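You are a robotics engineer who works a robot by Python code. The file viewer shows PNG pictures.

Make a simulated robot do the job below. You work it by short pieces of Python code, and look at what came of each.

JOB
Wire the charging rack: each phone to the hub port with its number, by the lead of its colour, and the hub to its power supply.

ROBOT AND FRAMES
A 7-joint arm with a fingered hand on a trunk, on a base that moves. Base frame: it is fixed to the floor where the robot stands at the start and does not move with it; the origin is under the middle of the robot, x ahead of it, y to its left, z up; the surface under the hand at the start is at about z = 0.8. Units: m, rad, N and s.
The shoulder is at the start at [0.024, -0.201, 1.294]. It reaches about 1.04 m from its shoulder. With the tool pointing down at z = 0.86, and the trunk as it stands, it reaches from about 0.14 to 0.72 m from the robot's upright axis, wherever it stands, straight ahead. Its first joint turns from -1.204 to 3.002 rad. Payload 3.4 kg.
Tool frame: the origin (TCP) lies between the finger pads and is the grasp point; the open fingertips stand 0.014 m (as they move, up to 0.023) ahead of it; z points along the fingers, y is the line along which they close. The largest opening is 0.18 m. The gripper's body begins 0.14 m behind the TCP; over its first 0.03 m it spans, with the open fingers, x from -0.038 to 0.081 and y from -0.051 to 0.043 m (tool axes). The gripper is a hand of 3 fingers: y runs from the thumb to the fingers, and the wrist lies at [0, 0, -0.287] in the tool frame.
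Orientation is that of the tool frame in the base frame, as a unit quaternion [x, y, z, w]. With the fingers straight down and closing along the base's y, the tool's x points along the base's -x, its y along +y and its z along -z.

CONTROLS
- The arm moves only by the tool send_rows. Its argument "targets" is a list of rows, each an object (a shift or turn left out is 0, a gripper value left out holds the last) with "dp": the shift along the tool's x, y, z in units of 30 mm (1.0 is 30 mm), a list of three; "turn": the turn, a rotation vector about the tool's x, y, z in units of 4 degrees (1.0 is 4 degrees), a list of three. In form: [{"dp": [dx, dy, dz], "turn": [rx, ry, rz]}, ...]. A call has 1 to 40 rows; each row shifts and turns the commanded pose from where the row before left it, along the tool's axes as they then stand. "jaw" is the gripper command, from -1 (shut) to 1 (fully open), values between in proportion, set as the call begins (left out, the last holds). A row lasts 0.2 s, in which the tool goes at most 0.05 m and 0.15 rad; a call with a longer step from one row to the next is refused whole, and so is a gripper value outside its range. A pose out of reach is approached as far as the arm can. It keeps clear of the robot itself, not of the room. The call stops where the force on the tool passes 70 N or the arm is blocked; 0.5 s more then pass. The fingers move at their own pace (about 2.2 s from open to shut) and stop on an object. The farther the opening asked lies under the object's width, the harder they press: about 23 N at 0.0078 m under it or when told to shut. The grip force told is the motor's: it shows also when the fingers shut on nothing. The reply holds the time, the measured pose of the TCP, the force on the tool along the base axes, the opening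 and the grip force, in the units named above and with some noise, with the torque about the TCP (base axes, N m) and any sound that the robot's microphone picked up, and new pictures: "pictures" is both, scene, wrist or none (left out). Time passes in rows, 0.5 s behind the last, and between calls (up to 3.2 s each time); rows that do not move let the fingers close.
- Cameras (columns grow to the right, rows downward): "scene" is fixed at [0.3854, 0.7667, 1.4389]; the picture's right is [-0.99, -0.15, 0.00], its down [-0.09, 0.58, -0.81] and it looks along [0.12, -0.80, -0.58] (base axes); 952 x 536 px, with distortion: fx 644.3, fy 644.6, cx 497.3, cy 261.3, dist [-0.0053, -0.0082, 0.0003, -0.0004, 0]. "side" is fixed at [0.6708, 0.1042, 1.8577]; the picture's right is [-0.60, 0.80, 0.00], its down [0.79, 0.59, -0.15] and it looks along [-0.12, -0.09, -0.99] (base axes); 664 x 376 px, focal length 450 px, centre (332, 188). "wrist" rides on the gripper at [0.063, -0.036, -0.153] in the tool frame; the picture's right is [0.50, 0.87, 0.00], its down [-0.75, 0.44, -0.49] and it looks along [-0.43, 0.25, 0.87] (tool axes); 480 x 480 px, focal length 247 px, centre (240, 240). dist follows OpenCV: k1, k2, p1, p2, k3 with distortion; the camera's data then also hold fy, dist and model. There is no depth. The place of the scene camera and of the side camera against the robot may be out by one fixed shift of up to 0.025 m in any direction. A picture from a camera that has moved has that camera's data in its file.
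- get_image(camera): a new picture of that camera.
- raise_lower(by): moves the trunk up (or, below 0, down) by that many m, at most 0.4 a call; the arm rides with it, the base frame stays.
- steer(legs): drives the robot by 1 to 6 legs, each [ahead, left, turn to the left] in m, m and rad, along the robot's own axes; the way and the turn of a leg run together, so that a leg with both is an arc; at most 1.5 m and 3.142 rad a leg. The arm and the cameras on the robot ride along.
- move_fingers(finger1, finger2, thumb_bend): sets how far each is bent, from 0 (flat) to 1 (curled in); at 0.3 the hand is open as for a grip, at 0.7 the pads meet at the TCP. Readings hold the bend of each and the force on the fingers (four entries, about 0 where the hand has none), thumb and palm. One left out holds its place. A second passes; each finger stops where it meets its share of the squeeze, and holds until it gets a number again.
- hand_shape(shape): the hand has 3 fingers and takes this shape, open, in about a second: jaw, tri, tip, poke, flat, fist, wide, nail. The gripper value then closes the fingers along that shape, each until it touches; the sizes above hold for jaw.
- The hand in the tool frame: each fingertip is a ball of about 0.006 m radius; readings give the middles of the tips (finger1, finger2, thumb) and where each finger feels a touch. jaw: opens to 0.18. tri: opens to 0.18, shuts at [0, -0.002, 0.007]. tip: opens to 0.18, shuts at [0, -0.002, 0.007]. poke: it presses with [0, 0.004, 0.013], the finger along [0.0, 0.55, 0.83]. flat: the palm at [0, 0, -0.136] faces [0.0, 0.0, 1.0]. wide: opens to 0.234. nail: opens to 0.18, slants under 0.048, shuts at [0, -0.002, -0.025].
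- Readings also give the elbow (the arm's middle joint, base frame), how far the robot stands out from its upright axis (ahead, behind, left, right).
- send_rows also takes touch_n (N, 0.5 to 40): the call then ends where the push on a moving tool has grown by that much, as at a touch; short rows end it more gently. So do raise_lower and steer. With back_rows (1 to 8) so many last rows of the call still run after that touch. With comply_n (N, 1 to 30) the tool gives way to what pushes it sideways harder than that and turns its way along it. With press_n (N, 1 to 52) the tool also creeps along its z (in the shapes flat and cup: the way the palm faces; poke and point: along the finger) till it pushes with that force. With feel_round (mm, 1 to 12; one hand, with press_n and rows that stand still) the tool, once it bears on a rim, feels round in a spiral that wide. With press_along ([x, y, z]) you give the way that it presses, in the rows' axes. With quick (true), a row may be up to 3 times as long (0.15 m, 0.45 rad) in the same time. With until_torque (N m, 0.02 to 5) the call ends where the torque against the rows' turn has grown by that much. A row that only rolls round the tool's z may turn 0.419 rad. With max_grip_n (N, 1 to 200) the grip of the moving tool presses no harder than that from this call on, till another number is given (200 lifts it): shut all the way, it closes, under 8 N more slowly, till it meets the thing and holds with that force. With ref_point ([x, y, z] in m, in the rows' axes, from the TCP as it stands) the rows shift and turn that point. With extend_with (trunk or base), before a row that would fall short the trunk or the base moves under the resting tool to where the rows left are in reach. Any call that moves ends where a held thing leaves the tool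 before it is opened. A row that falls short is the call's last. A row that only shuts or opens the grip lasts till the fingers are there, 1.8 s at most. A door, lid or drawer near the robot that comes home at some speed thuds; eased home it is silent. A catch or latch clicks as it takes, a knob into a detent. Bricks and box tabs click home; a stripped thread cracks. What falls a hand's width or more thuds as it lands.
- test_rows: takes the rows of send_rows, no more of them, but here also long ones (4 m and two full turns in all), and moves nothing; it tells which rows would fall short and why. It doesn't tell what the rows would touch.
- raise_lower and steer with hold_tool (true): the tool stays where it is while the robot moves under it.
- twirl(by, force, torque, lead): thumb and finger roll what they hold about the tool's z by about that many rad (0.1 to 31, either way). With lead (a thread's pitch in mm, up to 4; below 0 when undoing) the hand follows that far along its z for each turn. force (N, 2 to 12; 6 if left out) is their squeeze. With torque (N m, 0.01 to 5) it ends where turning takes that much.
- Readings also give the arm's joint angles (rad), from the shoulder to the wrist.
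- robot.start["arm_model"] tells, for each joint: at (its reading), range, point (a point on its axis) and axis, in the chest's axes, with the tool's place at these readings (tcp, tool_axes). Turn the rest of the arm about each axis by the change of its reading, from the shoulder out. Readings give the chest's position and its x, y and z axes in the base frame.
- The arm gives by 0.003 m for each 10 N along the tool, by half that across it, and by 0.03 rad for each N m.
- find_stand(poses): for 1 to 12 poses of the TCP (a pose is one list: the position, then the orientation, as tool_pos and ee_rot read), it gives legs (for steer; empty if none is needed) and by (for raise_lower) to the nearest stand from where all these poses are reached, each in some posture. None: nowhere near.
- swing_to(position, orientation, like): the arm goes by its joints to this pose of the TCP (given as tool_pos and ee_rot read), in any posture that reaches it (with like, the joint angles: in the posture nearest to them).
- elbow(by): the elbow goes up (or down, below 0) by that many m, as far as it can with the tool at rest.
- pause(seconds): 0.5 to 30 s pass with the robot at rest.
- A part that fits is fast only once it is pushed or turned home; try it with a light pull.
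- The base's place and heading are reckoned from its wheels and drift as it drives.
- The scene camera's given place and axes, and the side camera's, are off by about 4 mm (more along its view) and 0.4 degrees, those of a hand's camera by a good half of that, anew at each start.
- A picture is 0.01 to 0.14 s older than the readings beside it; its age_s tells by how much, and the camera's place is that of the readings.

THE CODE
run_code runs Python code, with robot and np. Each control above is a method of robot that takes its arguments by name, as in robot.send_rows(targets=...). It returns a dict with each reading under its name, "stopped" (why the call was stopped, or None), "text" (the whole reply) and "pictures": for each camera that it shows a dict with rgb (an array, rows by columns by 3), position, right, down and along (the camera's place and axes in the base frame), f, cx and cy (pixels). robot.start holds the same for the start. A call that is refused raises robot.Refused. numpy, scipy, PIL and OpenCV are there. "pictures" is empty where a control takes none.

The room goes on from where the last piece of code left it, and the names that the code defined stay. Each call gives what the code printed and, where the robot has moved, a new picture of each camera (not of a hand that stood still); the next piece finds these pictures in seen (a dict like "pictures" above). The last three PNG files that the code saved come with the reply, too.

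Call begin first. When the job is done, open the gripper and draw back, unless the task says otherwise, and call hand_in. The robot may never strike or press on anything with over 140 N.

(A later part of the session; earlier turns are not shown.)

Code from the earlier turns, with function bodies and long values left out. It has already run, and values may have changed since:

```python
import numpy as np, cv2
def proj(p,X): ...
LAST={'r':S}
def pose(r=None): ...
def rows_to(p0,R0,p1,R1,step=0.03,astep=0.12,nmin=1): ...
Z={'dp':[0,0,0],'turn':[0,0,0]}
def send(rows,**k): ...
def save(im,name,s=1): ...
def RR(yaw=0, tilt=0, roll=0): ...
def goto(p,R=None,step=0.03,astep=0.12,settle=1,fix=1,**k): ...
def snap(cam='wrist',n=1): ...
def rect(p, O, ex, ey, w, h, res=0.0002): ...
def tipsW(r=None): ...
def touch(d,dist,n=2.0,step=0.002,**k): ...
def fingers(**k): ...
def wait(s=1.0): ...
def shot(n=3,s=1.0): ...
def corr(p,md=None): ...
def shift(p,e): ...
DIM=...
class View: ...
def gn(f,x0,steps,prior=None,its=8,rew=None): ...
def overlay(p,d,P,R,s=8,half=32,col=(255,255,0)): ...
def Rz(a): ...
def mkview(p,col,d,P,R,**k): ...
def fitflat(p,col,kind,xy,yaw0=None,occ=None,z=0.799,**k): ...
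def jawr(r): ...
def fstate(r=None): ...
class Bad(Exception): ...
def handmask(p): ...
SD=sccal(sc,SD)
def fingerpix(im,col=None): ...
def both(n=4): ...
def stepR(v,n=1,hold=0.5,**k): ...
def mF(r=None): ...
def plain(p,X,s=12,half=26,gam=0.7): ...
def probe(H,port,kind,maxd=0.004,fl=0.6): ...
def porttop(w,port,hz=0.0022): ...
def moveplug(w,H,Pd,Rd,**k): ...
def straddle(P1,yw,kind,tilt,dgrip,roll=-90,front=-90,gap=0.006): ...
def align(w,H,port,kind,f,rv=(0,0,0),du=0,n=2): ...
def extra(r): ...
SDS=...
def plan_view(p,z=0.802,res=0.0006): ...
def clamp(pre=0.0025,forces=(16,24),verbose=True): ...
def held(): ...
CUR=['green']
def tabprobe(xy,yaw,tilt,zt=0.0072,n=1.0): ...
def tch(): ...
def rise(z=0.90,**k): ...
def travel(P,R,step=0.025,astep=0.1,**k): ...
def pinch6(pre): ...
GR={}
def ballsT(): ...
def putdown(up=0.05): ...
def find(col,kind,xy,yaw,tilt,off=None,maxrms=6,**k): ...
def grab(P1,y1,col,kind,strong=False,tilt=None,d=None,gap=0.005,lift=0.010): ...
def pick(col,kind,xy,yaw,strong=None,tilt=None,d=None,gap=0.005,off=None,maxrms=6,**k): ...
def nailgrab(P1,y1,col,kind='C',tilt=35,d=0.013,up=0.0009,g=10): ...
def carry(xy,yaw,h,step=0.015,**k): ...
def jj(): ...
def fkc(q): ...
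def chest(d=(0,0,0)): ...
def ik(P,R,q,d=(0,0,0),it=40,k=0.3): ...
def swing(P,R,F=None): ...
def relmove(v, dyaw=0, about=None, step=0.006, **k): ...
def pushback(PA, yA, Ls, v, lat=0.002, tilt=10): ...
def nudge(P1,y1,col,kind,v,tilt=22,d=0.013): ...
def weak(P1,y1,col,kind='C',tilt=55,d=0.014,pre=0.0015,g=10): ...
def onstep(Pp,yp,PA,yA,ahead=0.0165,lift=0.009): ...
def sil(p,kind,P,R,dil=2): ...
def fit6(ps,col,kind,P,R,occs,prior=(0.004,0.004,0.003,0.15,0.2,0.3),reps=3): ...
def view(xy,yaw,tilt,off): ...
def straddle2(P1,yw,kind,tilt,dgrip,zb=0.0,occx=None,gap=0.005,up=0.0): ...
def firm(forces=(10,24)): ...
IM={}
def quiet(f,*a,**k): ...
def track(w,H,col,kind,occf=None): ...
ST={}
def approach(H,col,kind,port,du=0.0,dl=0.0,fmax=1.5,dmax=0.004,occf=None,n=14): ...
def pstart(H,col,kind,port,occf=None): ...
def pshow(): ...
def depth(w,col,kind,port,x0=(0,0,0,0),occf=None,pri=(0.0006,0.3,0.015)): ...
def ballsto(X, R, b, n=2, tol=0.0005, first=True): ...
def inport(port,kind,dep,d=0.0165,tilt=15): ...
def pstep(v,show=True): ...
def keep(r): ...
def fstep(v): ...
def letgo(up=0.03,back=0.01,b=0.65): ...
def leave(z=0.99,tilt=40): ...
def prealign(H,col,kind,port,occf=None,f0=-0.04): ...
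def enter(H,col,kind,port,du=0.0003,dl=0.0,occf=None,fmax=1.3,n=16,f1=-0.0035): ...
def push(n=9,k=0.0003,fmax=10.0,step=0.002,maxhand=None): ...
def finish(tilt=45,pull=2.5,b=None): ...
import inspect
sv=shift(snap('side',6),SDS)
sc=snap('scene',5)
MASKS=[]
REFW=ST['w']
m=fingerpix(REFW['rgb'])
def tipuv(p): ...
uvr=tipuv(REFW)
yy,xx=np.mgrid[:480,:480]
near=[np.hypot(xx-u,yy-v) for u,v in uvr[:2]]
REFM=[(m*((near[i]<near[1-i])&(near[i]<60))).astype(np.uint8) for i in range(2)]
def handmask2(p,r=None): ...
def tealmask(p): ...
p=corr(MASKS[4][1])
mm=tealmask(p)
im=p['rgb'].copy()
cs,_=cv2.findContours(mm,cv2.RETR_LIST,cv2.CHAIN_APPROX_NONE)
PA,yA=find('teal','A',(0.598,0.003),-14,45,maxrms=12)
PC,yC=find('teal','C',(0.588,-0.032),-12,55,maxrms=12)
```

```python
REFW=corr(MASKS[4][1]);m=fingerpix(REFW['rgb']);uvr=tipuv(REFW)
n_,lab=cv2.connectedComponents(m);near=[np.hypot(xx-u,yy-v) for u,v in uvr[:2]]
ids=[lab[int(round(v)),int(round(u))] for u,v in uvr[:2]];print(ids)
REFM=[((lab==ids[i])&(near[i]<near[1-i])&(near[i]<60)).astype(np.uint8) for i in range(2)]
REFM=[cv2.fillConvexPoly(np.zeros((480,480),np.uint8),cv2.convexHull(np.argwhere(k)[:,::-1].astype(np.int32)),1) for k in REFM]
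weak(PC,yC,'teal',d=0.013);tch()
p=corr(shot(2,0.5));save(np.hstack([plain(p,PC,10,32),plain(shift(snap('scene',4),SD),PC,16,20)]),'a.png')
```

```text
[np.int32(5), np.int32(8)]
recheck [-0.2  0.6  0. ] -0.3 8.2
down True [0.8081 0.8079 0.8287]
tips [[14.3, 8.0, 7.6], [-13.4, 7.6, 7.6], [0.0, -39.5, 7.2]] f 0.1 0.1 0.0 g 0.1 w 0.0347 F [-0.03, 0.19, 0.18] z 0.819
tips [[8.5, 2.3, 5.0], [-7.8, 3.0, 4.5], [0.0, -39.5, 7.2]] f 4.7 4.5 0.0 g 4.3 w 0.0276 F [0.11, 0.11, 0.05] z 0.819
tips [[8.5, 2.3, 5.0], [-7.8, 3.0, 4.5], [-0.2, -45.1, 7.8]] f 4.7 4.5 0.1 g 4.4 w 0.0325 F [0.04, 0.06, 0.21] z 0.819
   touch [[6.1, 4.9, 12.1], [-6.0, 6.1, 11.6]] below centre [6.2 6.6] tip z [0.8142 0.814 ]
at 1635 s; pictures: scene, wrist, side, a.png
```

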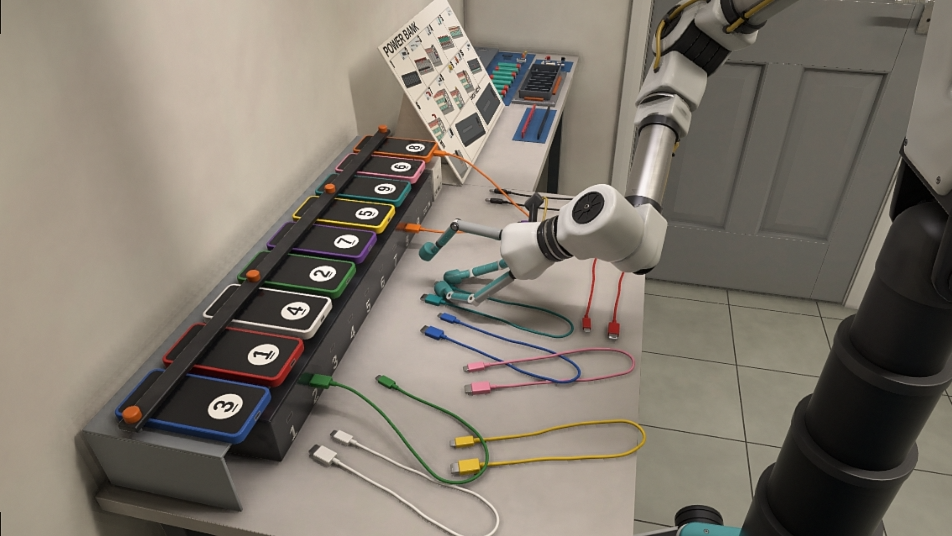

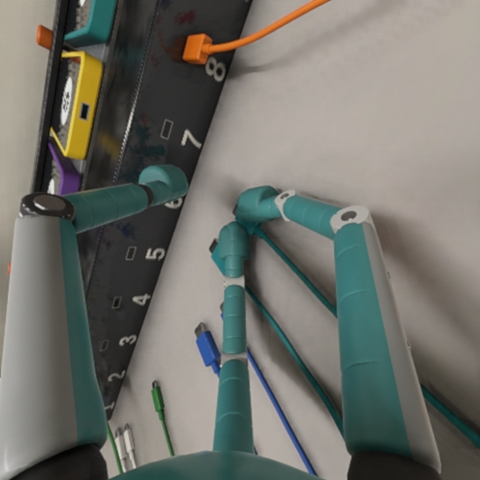

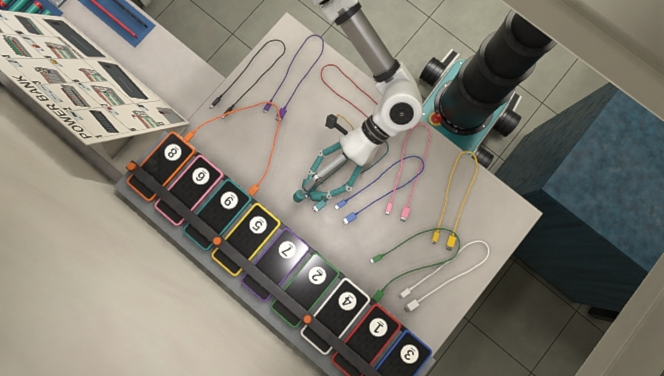

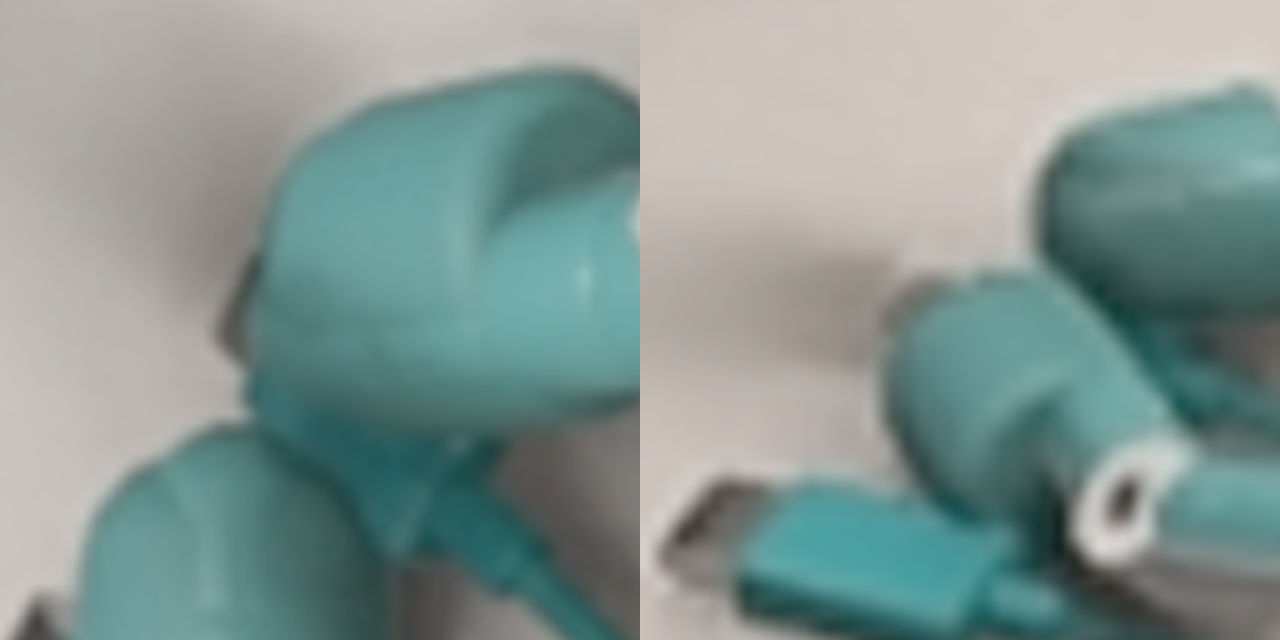

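```python
relmove(np.array([0,0,0.002]),step=0.002);wait(2);fstate();tch()
p=corr(shot(3,0.5));s_=shift(snap('scene',5),SD)
P2,R2=fit6([p,s_],'teal','C',PC+[0.002,0,0.007],Rz(yC),[tealmask(p),tealmask(s_)])
save(np.hstack([overlay(p,DIM['C'],P2,R2,10,32),plain(p,P2,10,32),overlay(s_,DIM['C'],P2,R2,16,20)]),'a.png')
```

```text
tips [[8.5, 2.3, 5.0], [-7.9, 3.1, 5.3], [-0.2, -45.1, 7.8]] f 4.6 4.6 0.1 g 4.5 w 0.0325 F [-0.13, 0.06, 0.07] z 0.82
   touch [[6.0, 5.1, 11.9], [-6.2, 6.1, 11.9]] below centre [6.3 6.3] tip z [0.8152 0.8144]
pose [ 0.6008 -0.0301  0.8076] yaw,pitch(down),roll [-6.5 -7.4  0.7] rms 7.9
at 1639 s; pictures: scene, wrist, side, a.png
```

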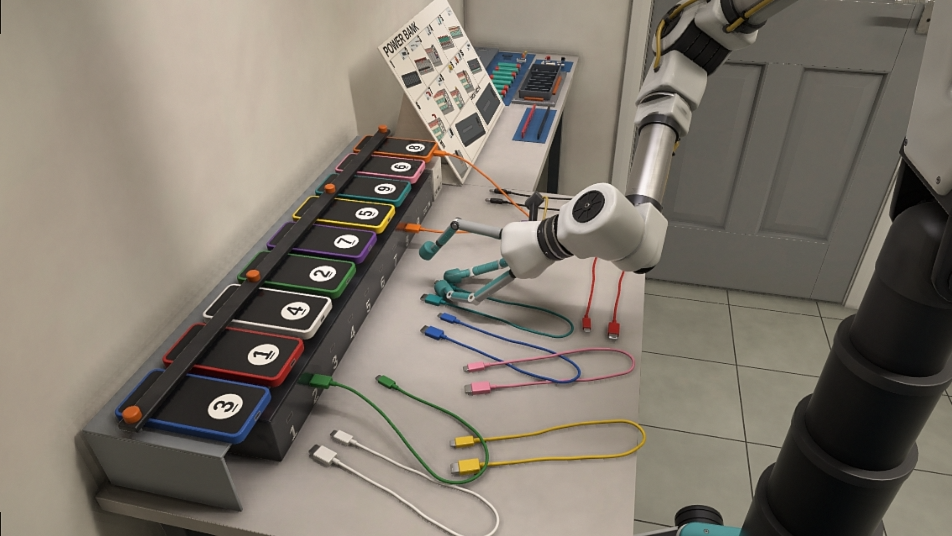

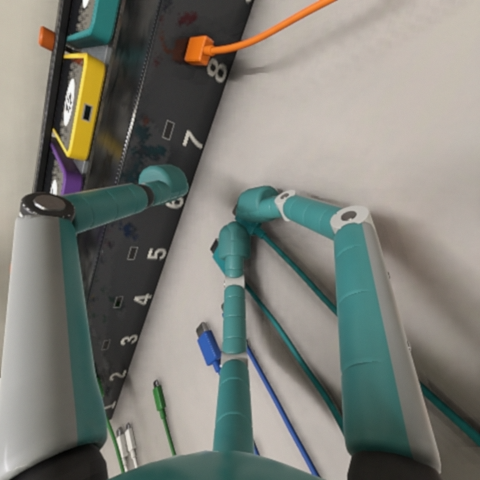

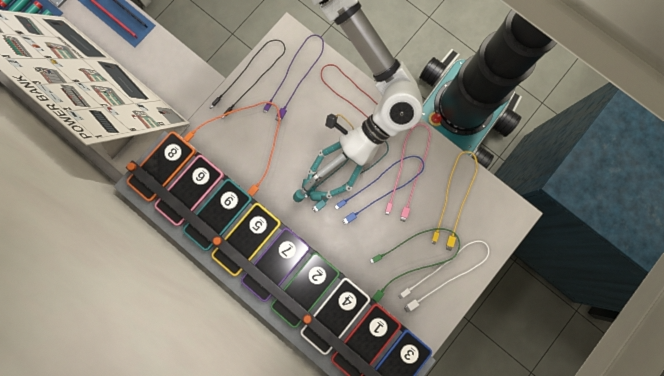

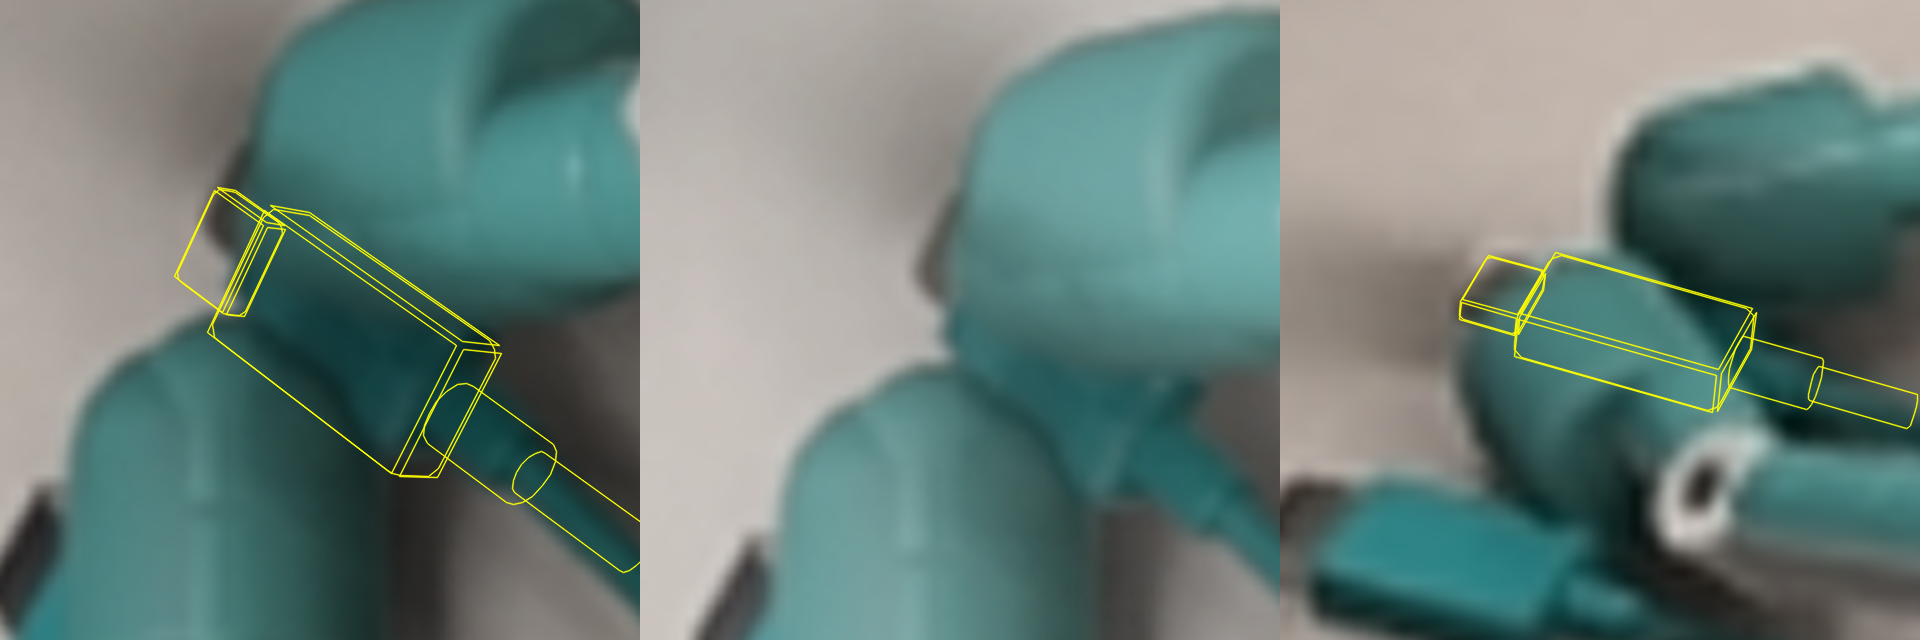

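```python
def back(p,uv,z):
    d=p['along']+(uv[0]-p['cx'])/p['f']*p['right']+(uv[1]-p['cy'])/p['f']*p['down'];return p['position']+d*(z-p['position'][2])/d[2]
c=np.round(proj(p,P2))-32
a=back(p,c+np.array([460,495])/10-0.5,0.8085+0.0025);b=back(p,c+np.array([278,272])/10-0.5,0.8085+0.001)
a0=a+Rz(yC).apply([0.0212,-0.0053,0]);b0=b+Rz(yC).apply([-0.0062,-0.0038,0]);print(a0,b0,PC)
P,R=pose();print('contacts mid',P+R.apply([0,0.0056,0.0119]))
```

```text
[ 0.5978 -0.0361  0.811 ] [ 0.5987 -0.0341  0.8095] [ 0.6003 -0.0341  0.8018]
contacts mid [ 0.5934 -0.0312  0.8086]
at 1639 s; pictures: none, as the robot has not moved
```

```python
Pp=np.array([0.600,-0.0335,0.807])
T=onstep(Pp,yC,PA,yA,ahead=0.0165,lift=0.007)
P,R=pose();goto(P+[0,0,0.012],R,fix=0,step=0.004);P,R=pose();goto(P+[0,0,0.02],R,fix=0,step=0.01,jaw=jawr(0.021),max_grip_n=20)
p=view(T[:2],np.degrees(yA),45,(-0.05,0.05,0.06));s_=shift(snap('scene',5),SD)
save(np.hstack([plain(p,PA,10,32),plain(s_,PA,16,20)]),'a.png')
```

```text
tips [[8.5, 2.3, 5.0], [-7.9, 2.5, 4.7], [-0.2, -45.1, 7.8]] f 4.6 4.4 0.0 g 4.3 w 0.0325 F [0.3, -0.1, 0.4] z 0.8273
on step True [0.8204 0.8202]
tips [[4.3, 2.9, 3.2], [-4.3, 2.2, 4.5], [-0.2, -45.1, 7.8]] f 0.0 0.1 0.1 g 0.1 w 0.0319 F [-0.4, 0.2, 0.0] z 0.8246
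tips [[8.1, 4.4, 6.0], [-9.5, 2.8, 4.9], [-0.1, -13.2, 4.8]] f 2.9 2.7 0.0 g 0.1 w 0.0196 F [0.06, -0.16, 0.18] z 0.8247
[[ 0.6117 -0.0096  0.8176]
 [ 0.6161  0.0074  0.8197]
 [ 0.6225 -0.004   0.8328]]
at 1649 s; pictures: scene, wrist, side, a.png
```

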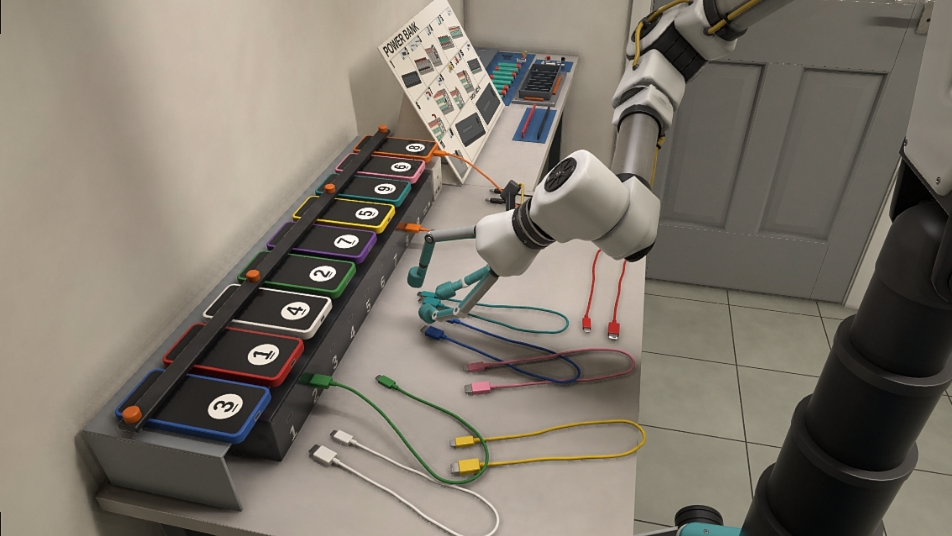

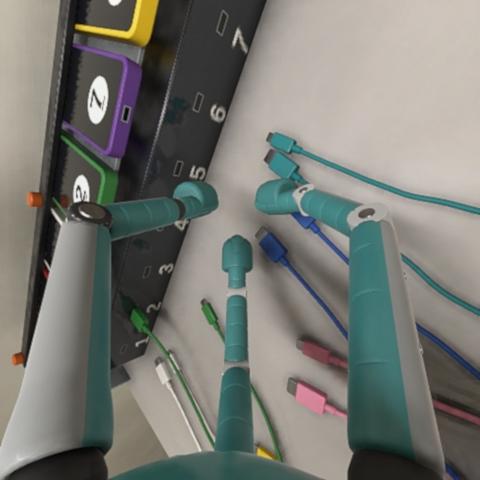

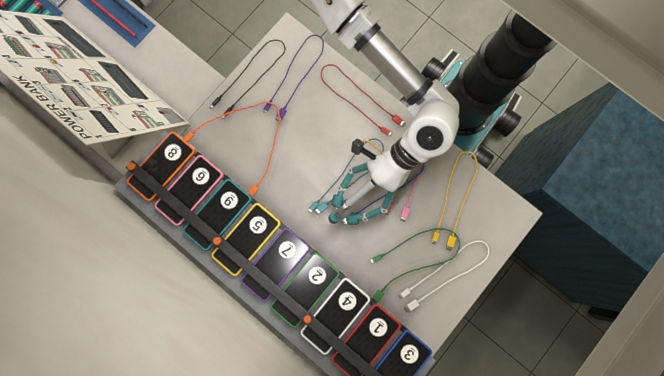

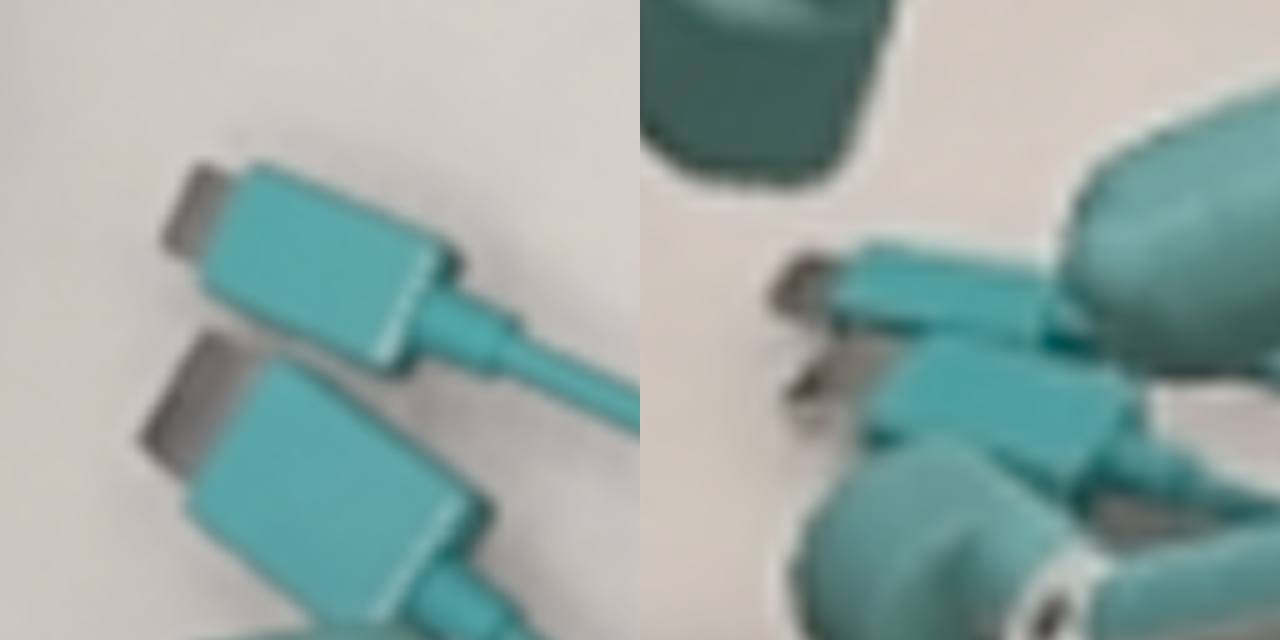

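```python
occ=handmask(p)
PA,yA,r1=fitflat(p,'teal','A',(PA+Rz(yA).apply([-0.0116,0,0]))[:2],np.degrees(yA),occ=occ,rad=0.005,dy=6)
PC,yC,r2=fitflat(p,'teal','C',(0.600,-0.018),-3,occ=np.maximum(occ,sil(p,'A',PA,Rz(yA),1)),rad=0.007,dy=12)
print(PA,np.degrees(yA),r1,PC,np.degrees(yC),r2)
save(np.hstack([overlay(p,DIM['A'],PA,Rz(yA),10,32),overlay(p,DIM['C'],PC,Rz(yC),10,32)]),'b.png')
def downT(): return pose()[1].inv().apply([0,0,-1]).tolist()
def drag(P1,y1,kind,v,tilt=12,lat=0.0,n=2.0,dyaw=0,d=None):
    dm=DIM[kind];R=RR(np.degrees(y1),tilt,-90);G=P1+Rz(y1).apply([-(d or dm['L']/2),lat,0]);G[2]=0.7997+dm['H']+0.0085;b=np.array([0,0.0,0.007])
    send([Z]*5,jaw=-1,max_grip_n=10)
    travel(G+[0,0,0.04]-R.apply(b),R);travel(G+[0,0,0.006]-R.apply(b),R,step=0.008)
    r=touch([0,0,-1],0.014,n=1.0,step=0.0012);print('down',r['stopped'] is not None,tipsW()[:,2].round(4))
    send([Z]*4,press_n=n,press_along=downT());print(LAST['r']['force'],tipsW()[:,2].round(4))
    P,R=pose();send(rows_to(P,R,P+v,Rz(dyaw)*R,0.003,0.03)+[Z],press_n=n,press_along=downT());print(LAST['r']['force'],tipsW()[:,2].round(4))
    P,R=pose();goto(P+[0,0,0.008],R,fix=0,step=0.003);P,R=pose();goto(P+[0,0,0.04],R,fix=0,step=0.01,jaw=jawr(0.021),max_grip_n=20)
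if r2<10: drag(PC,yC,'C',np.array([-0.002,-0.022,0]),lat=-0.002,tilt=15)
p=view(PC[:2]+[0,-0.01],np.degrees(yA),45,(-0.05,0.05,0.06));save(plain(p,PC,8,45),'a.png')
```

```text
[ 0.6208 -0.0029  0.8025] -2.471937598863104 15.679633299044584 [ 0.6079 -0.027   0.8018] 1.4388204122358568 0.5236009950193119
down True [0.8088 0.8083 0.8101]
[-0.3, 0.3, 3.4] [0.8087 0.8082 0.81  ]
[-0.4, 0.5, 2.2] [0.808  0.8081 0.8099]
at 1664 s; pictures: scene, wrist, side, b.png, a.png
```

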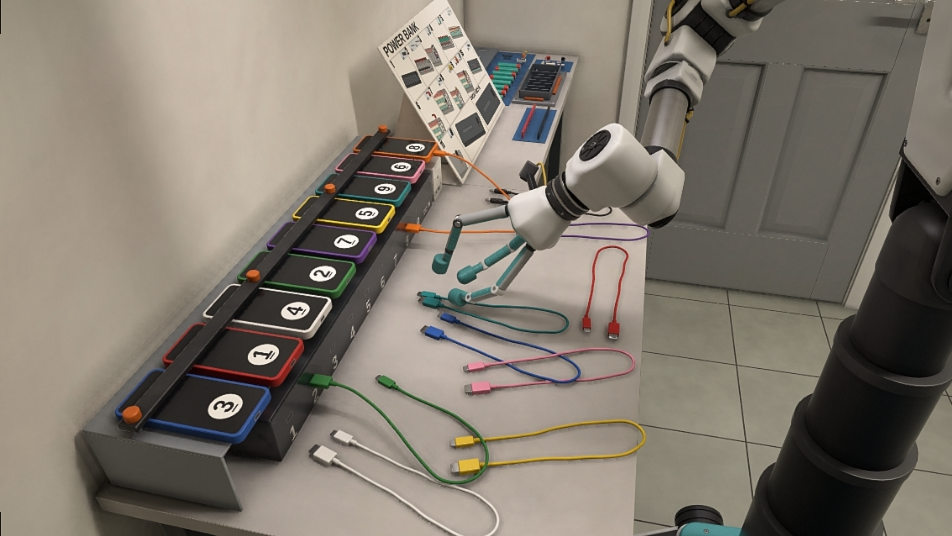

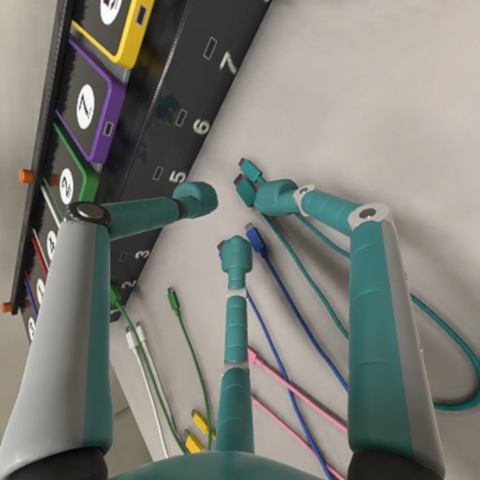

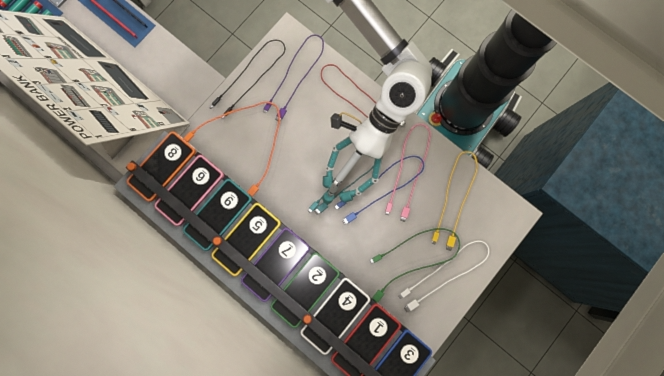

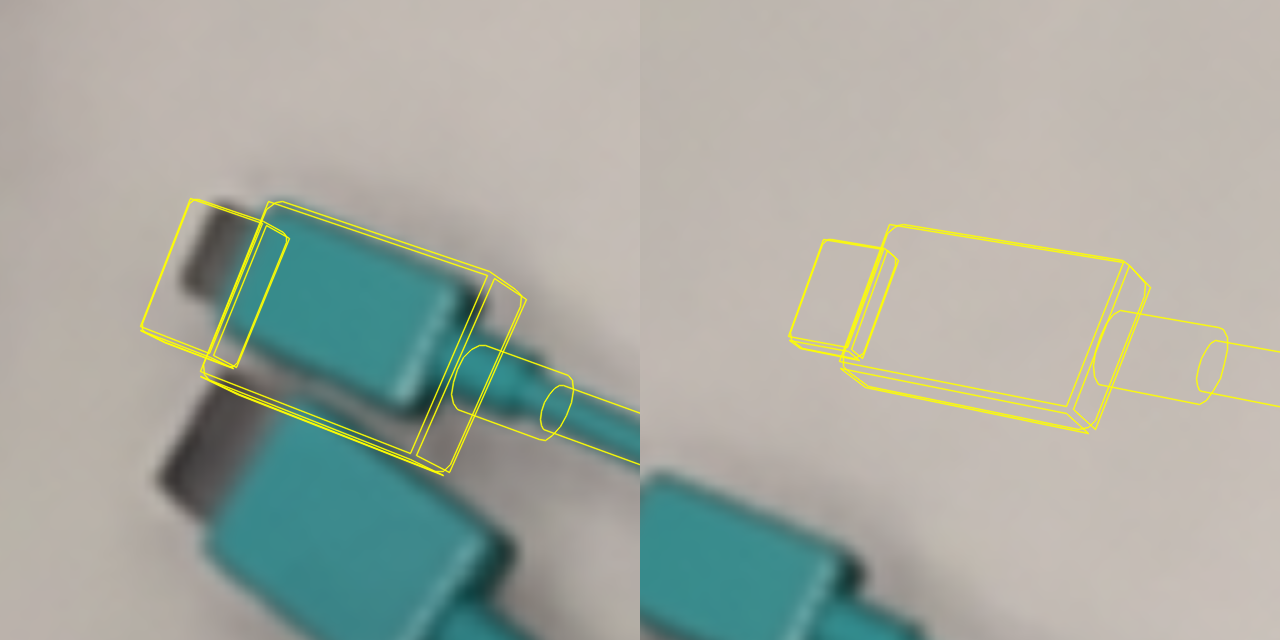

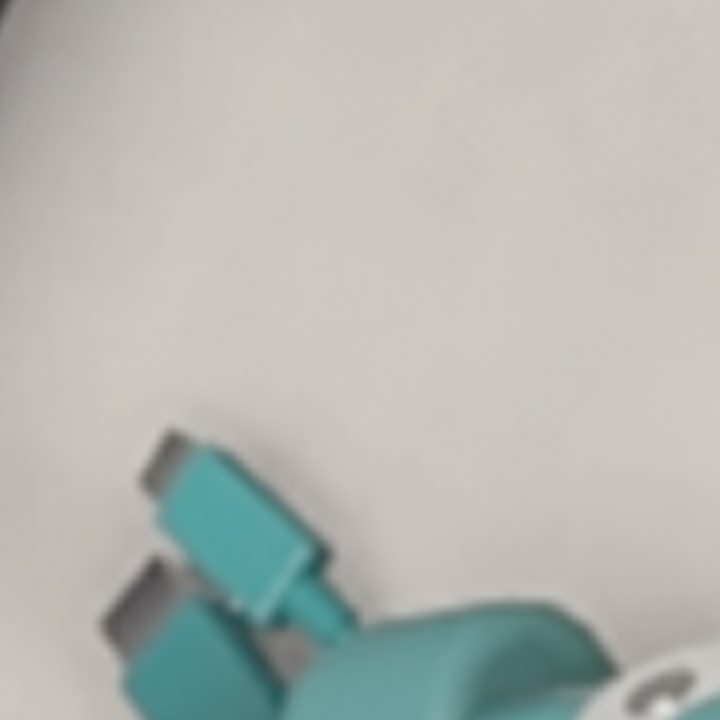

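```python
p=view(np.array([0.615,0.0]),-10,45,(-0.045,0.065,0.06));s_=shift(snap('scene',5),SD);occ=handmask(p)
im=rect(p,[0.605,0.0,0.805],[0,-1,0],[-1,0,0],0.08,0.08,0.000125).copy()
for gx in np.arange(0.57,0.645,0.01):
    for gy in np.arange(-0.03,0.035,0.01):
        u=int((0-gy)/0.000125+320);v=int((0.605-gx)/0.000125+320);cv2.circle(im,(u,v),2,(255,0,0),-1)
        if abs(gy+0.03)<1e-6: cv2.putText(im,'%.2f'%gx,(u+8,v+4),0,0.5,(255,0,0),1)
        if abs(gx-0.57)<1e-6: cv2.putText(im,'%.2f'%gy,(u-18,v+22),0,0.5,(255,0,0),1)
save(np.hstack([im[:640,:640],plain(s_,[0.61,0,0.803],16,20)]),'a.png')
```

```text
at 1667 s; pictures: scene, wrist, side, a.png
```

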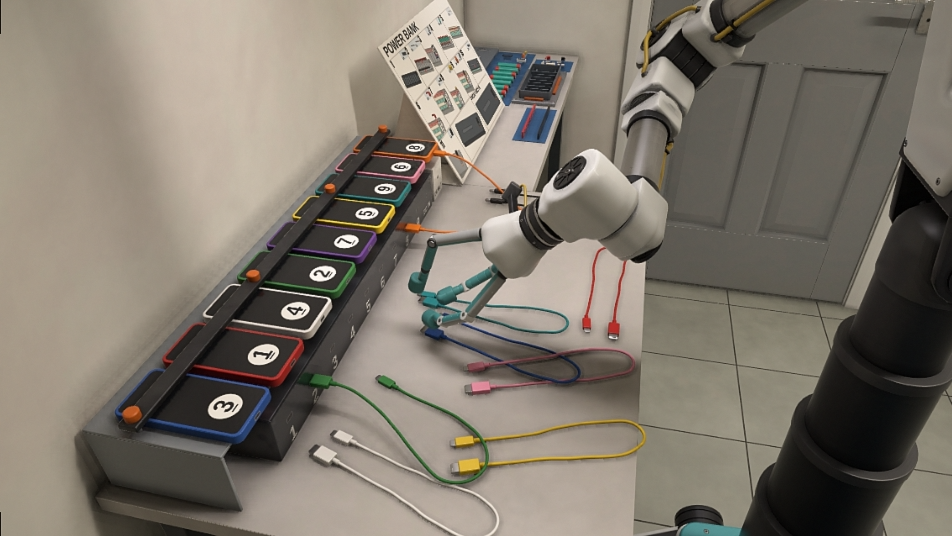

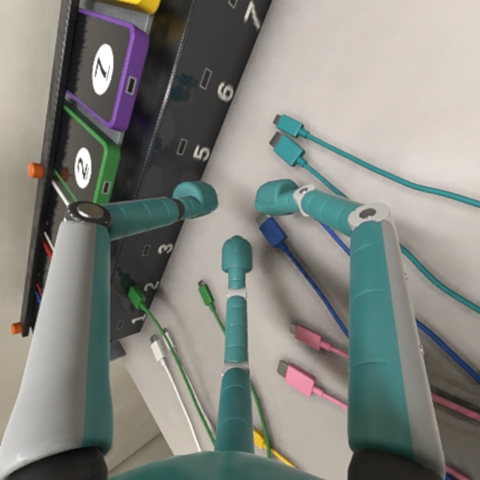

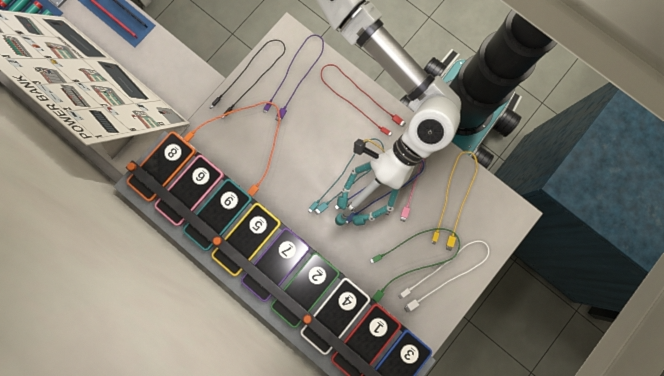

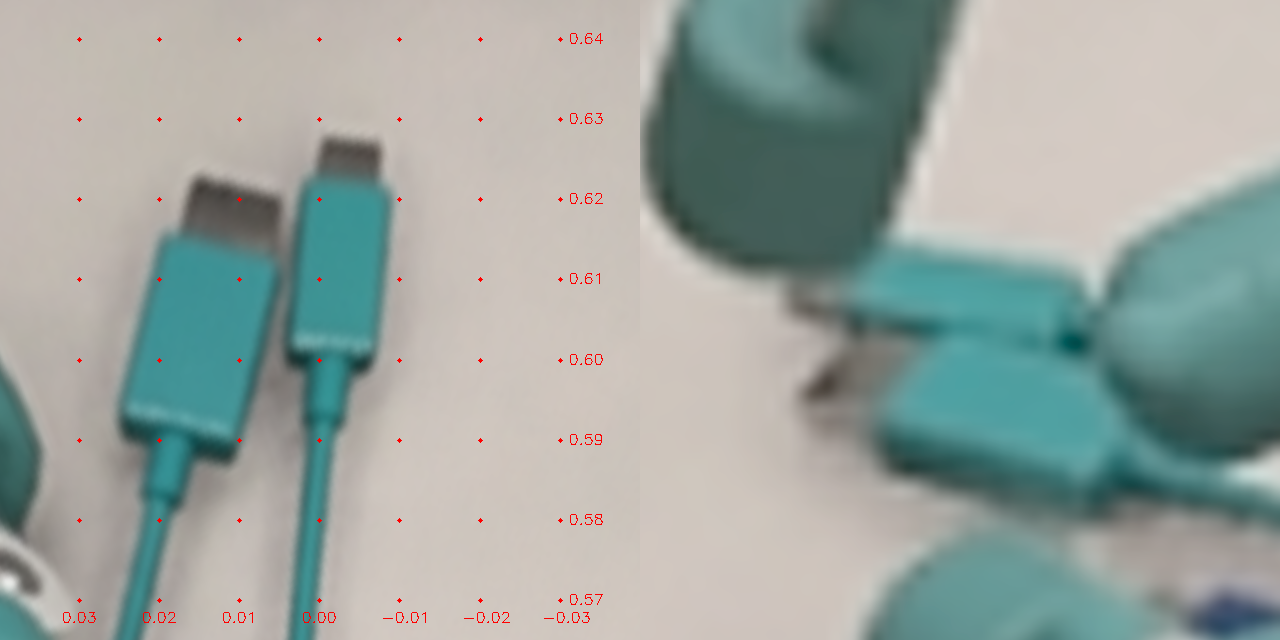

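```python
def refit(p,col,kind,P,yaw,occ,z=0.799,reps=2):
    d=DIM[kind];x=np.r_[P[:2],yaw];zc=z+d['H']/2
    for i in range(reps):
        v=mkview(p,col,d,np.r_[x[:2],zc],Rz(x[2]),occ=occ,margin=5-i)
        x,sg,rms=gn(lambda x:v.res(d,np.r_[x[:2],zc],Rz(x[2])),x,[2e-4,2e-4,0.015])
    print('refit',col,kind,x[:2].round(4),round(np.degrees(x[2]),1),'rms %.1f'%rms);return np.r_[x[:2],zc],x[2]
PA=np.array([0.613,0.0125,0.8025]);yA=np.radians(-13);PC=np.array([0.6215,-0.0035,0.8018]);yC=np.radians(-5)
PA,yA=refit(p,'teal','A',PA,yA,np.maximum(occ,sil(p,'C',PC,Rz(yC),1)));PC,yC=refit(p,'teal','C',PC,yC,np.maximum(occ,sil(p,'A',PA,Rz(yA),1)))
assert np.linalg.norm(PC[:2]-[0.6215,-0.0035])<0.003
drag(PC,yC,'C',np.array([-0.004,-0.026,0]),lat=-0.002,tilt=15)
def topview(p,c,h=0.08,z=0.805):
    res=h/640;im=rect(p,[c[0],c[1],z],[0,-1,0],[-1,0,0],h,h,res).copy()[:640,:640];im=np.ascontiguousarray(im)
    xs=np.arange(np.ceil((c[0]-h/2)*100),np.floor((c[0]+h/2)*100)+1)/100;ys=np.arange(np.ceil((c[1]-h/2)*100),np.floor((c[1]+h/2)*100)+1)/100
    for gx in xs:
        for gy in ys:
            u=int((c[1]-gy)/res+320);v=int((c[0]-gx)/res+320);cv2.circle(im,(u,v),2,(255,0,0),-1)
        cv2.putText(im,'%.2f'%gx,(596,v+4),0,0.5,(255,0,0),1)
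    for gy in ys: cv2.putText(im,'%.2f'%gy,(int((c[1]-gy)/res+320)-18,632),0,0.45,(255,0,0),1)
    return im
p=view(np.array([0.615,-0.01]),-10,45,(-0.045,0.065,0.06));save(topview(p,(0.605,-0.01),0.1),'a.png')
```

```text
refit teal A [0.6138 0.0121] -14.4 rms 4.1
refit teal C [ 0.6227 -0.0037] -5.9 rms 4.6
down True [0.8147 0.8148 0.816 ]
[0.2, -0.6, 1.6] [0.8146 0.8147 0.8159]
[0.4, 0.0, -0.5] [0.8093 0.8094 0.8106]
at 1683 s; pictures: scene, wrist, side, a.png
```

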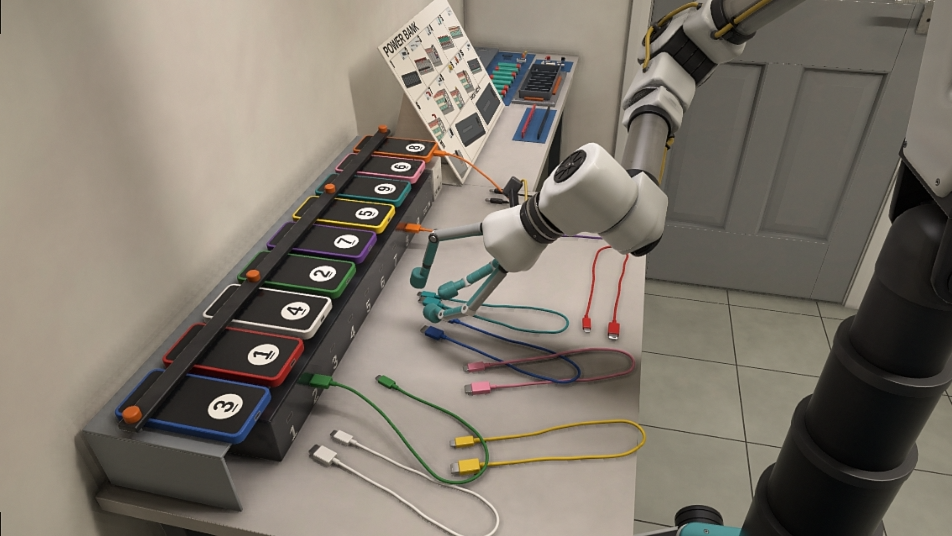

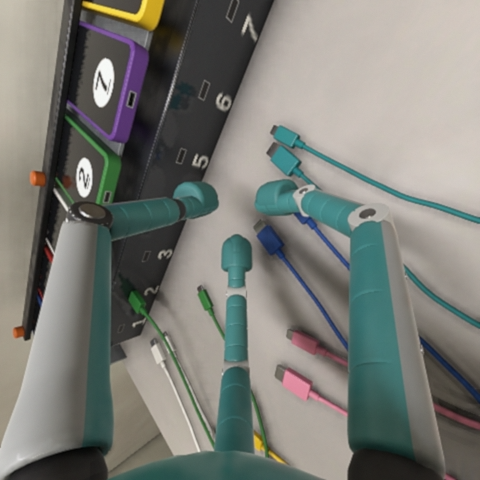

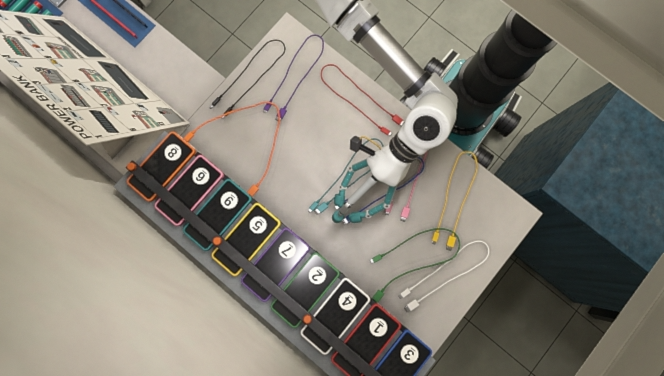

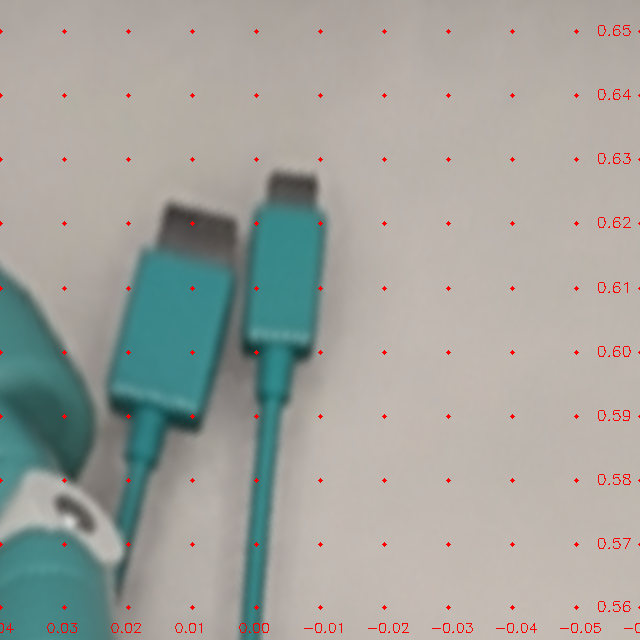

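```python
def shove(xy,yaw,path,tilt=20,n=3,up=0.05,out=None):
    # closed tips come down at xy and slide along path (world offsets)
    R=RR(yaw,tilt,-90);G=np.r_[xy,0.808];b=np.array([0,0.001,0.007])
    send([Z]*5,jaw=-1,max_grip_n=10)
    travel(G+[0,0,0.045]-R.apply(b),R);travel(G+[0,0,0.010]-R.apply(b),R,step=0.008)
    r=touch([0,0,-1],0.016,n=1.2,step=0.0012);print('down',r['stopped'] is not None,tipsW()[:,2].round(4))
    if tipsW()[:2,2].min()>0.8108: 
        P,R=pose();goto(P+[0,0,0.03],R,fix=0,step=0.01);raise Bad('touched high')
    stepR([0,0,0.0006],hold=0)
    for v in path:
        v=np.r_[v,0];r=touch(v,np.linalg.norm(v),n=n,step=0.004);print(r['stopped'],r['force'],tipsW()[:,2].round(4))
        if r['stopped']: break
    relmove(-v/np.linalg.norm(v)*0.003+[0,0,0.003]);P,R=pose();goto(P+[0,0,up],R,fix=0,step=0.01,jaw=jawr(0.021),max_grip_n=20)
shove((0.634,0.0125),-10,[(-0.021,0.004),(-0.002,-0.030)])
p=view(np.array([0.605,-0.01]),-10,45,(-0.04,0.07,0.06));save(topview(p,(0.60,-0.005),0.1),'a.png')
```

```text
down True [0.8089 0.8093 0.8112]
None [0.1, -0.6, -0.2] [0.8089 0.8093 0.8112]
None [1.1, 0.2, 0.6] [0.8084 0.8088 0.8107]
at 1700 s; pictures: scene, wrist, side, a.png
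```

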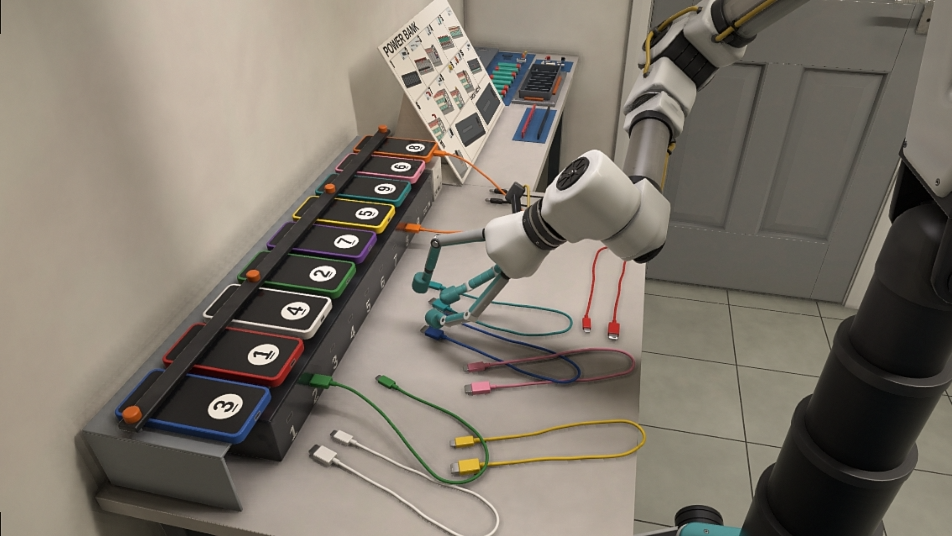

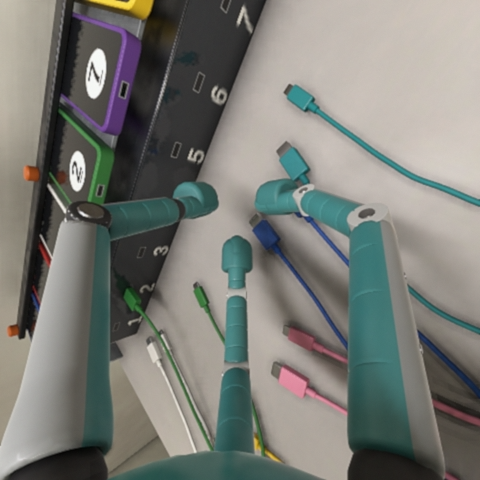

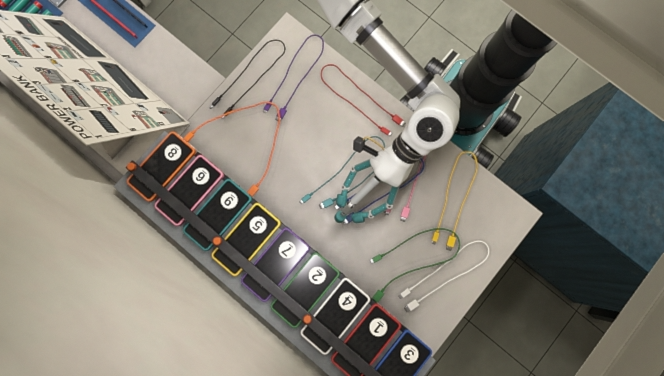

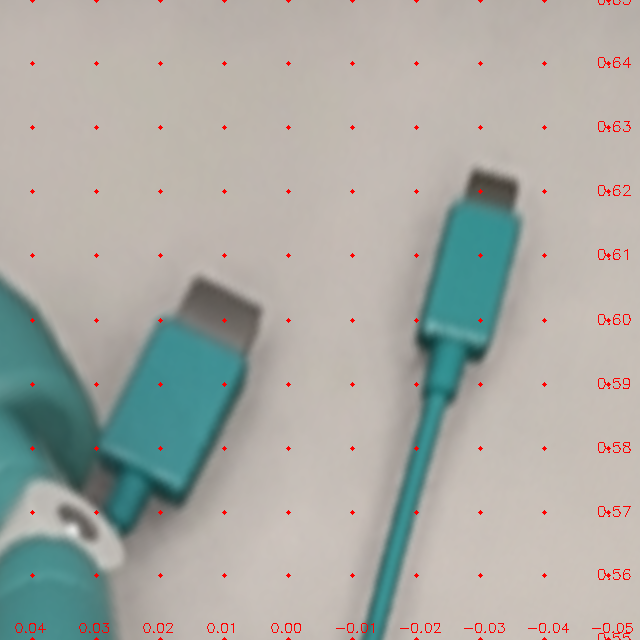

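```python
shove((0.610,-0.011),-14,[(-0.004,-0.020)])
PC,yC=find('teal','C',(0.602,-0.045),-18,55,maxrms=8,rad=0.012)
def seat(n=2.0,rows=4):
    send([Z]*rows,press_n=n,press_along=downT());F=mF(wait(0.6))-ST['F0'];print('seat F',F.round(1),'tip z',tipsW()[:2,2].round(4),LAST['r']['finger forces'][:2]);return F
def weak2(P1,y1,col,kind='C',tilt=55,d=0.013,g=9,n=2.5):
    CUR[0]=col;straddle(P1,y1,kind,tilt,d,gap=0.005);send([Z],max_grip_n=g);fingers(thumb_bend=0.55)
    stepR([0,0,0.002],hold=0);fingers(finger1=0.671,finger2=0.671);ST['F0']=mF(wait(1.0));fstate()
    seat(n);fstate()
    fingers(finger1=0.78,finger2=0.78);fstate()
    fingers(thumb_bend=0.53);fstate();tch()
    GR.update(col=col,kind=kind,tilt=tilt,d=d,strong=False)
weak2(PC,yC,'teal')
p=corr(shot(2,0.5));save(np.hstack([plain(p,PC,10,32),plain(shift(snap('scene',4),SD),PC,16,20)]),'a.png')
```

```text
down True [0.8074 0.809  0.811 ]
None [0.0, 1.2, 2.4] [0.8081 0.8098 0.8118]
located teal C [ 0.6122 -0.0499  0.8018] -19.6 rms 4.1 hidden corners 0
recheck [-1.5  0.8  0. ] -0.8 6.2
down True [0.8069 0.8068 0.8263]
tips [[10.9, 7.3, 7.0], [-12.5, 6.8, 6.3], [-0.1, -40.4, 8.5]] f 0.1 0.0 0.0 g 0.2 w 0.033 F [0.11, -0.34, -0.02] z 0.8187
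seat F [ 0.5 -0.3  3.2] tip z [0.8069 0.8075] [3.2, 3.5]
tips [[11.1, 7.7, 6.7], [-10.7, 6.5, 7.3], [-0.1, -40.4, 8.5]] f 3.2 3.5 0.1 g 3.8 w 0.0327 F [0.63, -0.64, 3.23] z 0.817
tips [[11.2, 5.5, 5.9], [-10.7, 5.3, 7.4], [-0.1, -40.4, 8.5]] f 2.8 2.8 0.0 g 2.7 w 0.0307 F [-0.12, -0.25, 1.34] z 0.8153
tips [[11.2, 5.5, 5.9], [-9.5, 2.0, 5.5], [0.3, -43.7, 7.4]] f 2.9 2.9 0.0 g 3.1 w 0.0355 F [-0.12, -0.49, 0.42] z 0.8155
   touch [[6.0, 6.2, 7.3], [-5.0, 2.5, 5.9]] below centre [1.3 0.6] tip z [0.8075 0.8106]
at 1732 s; pictures: scene, wrist, side, loc.png, a.png
```

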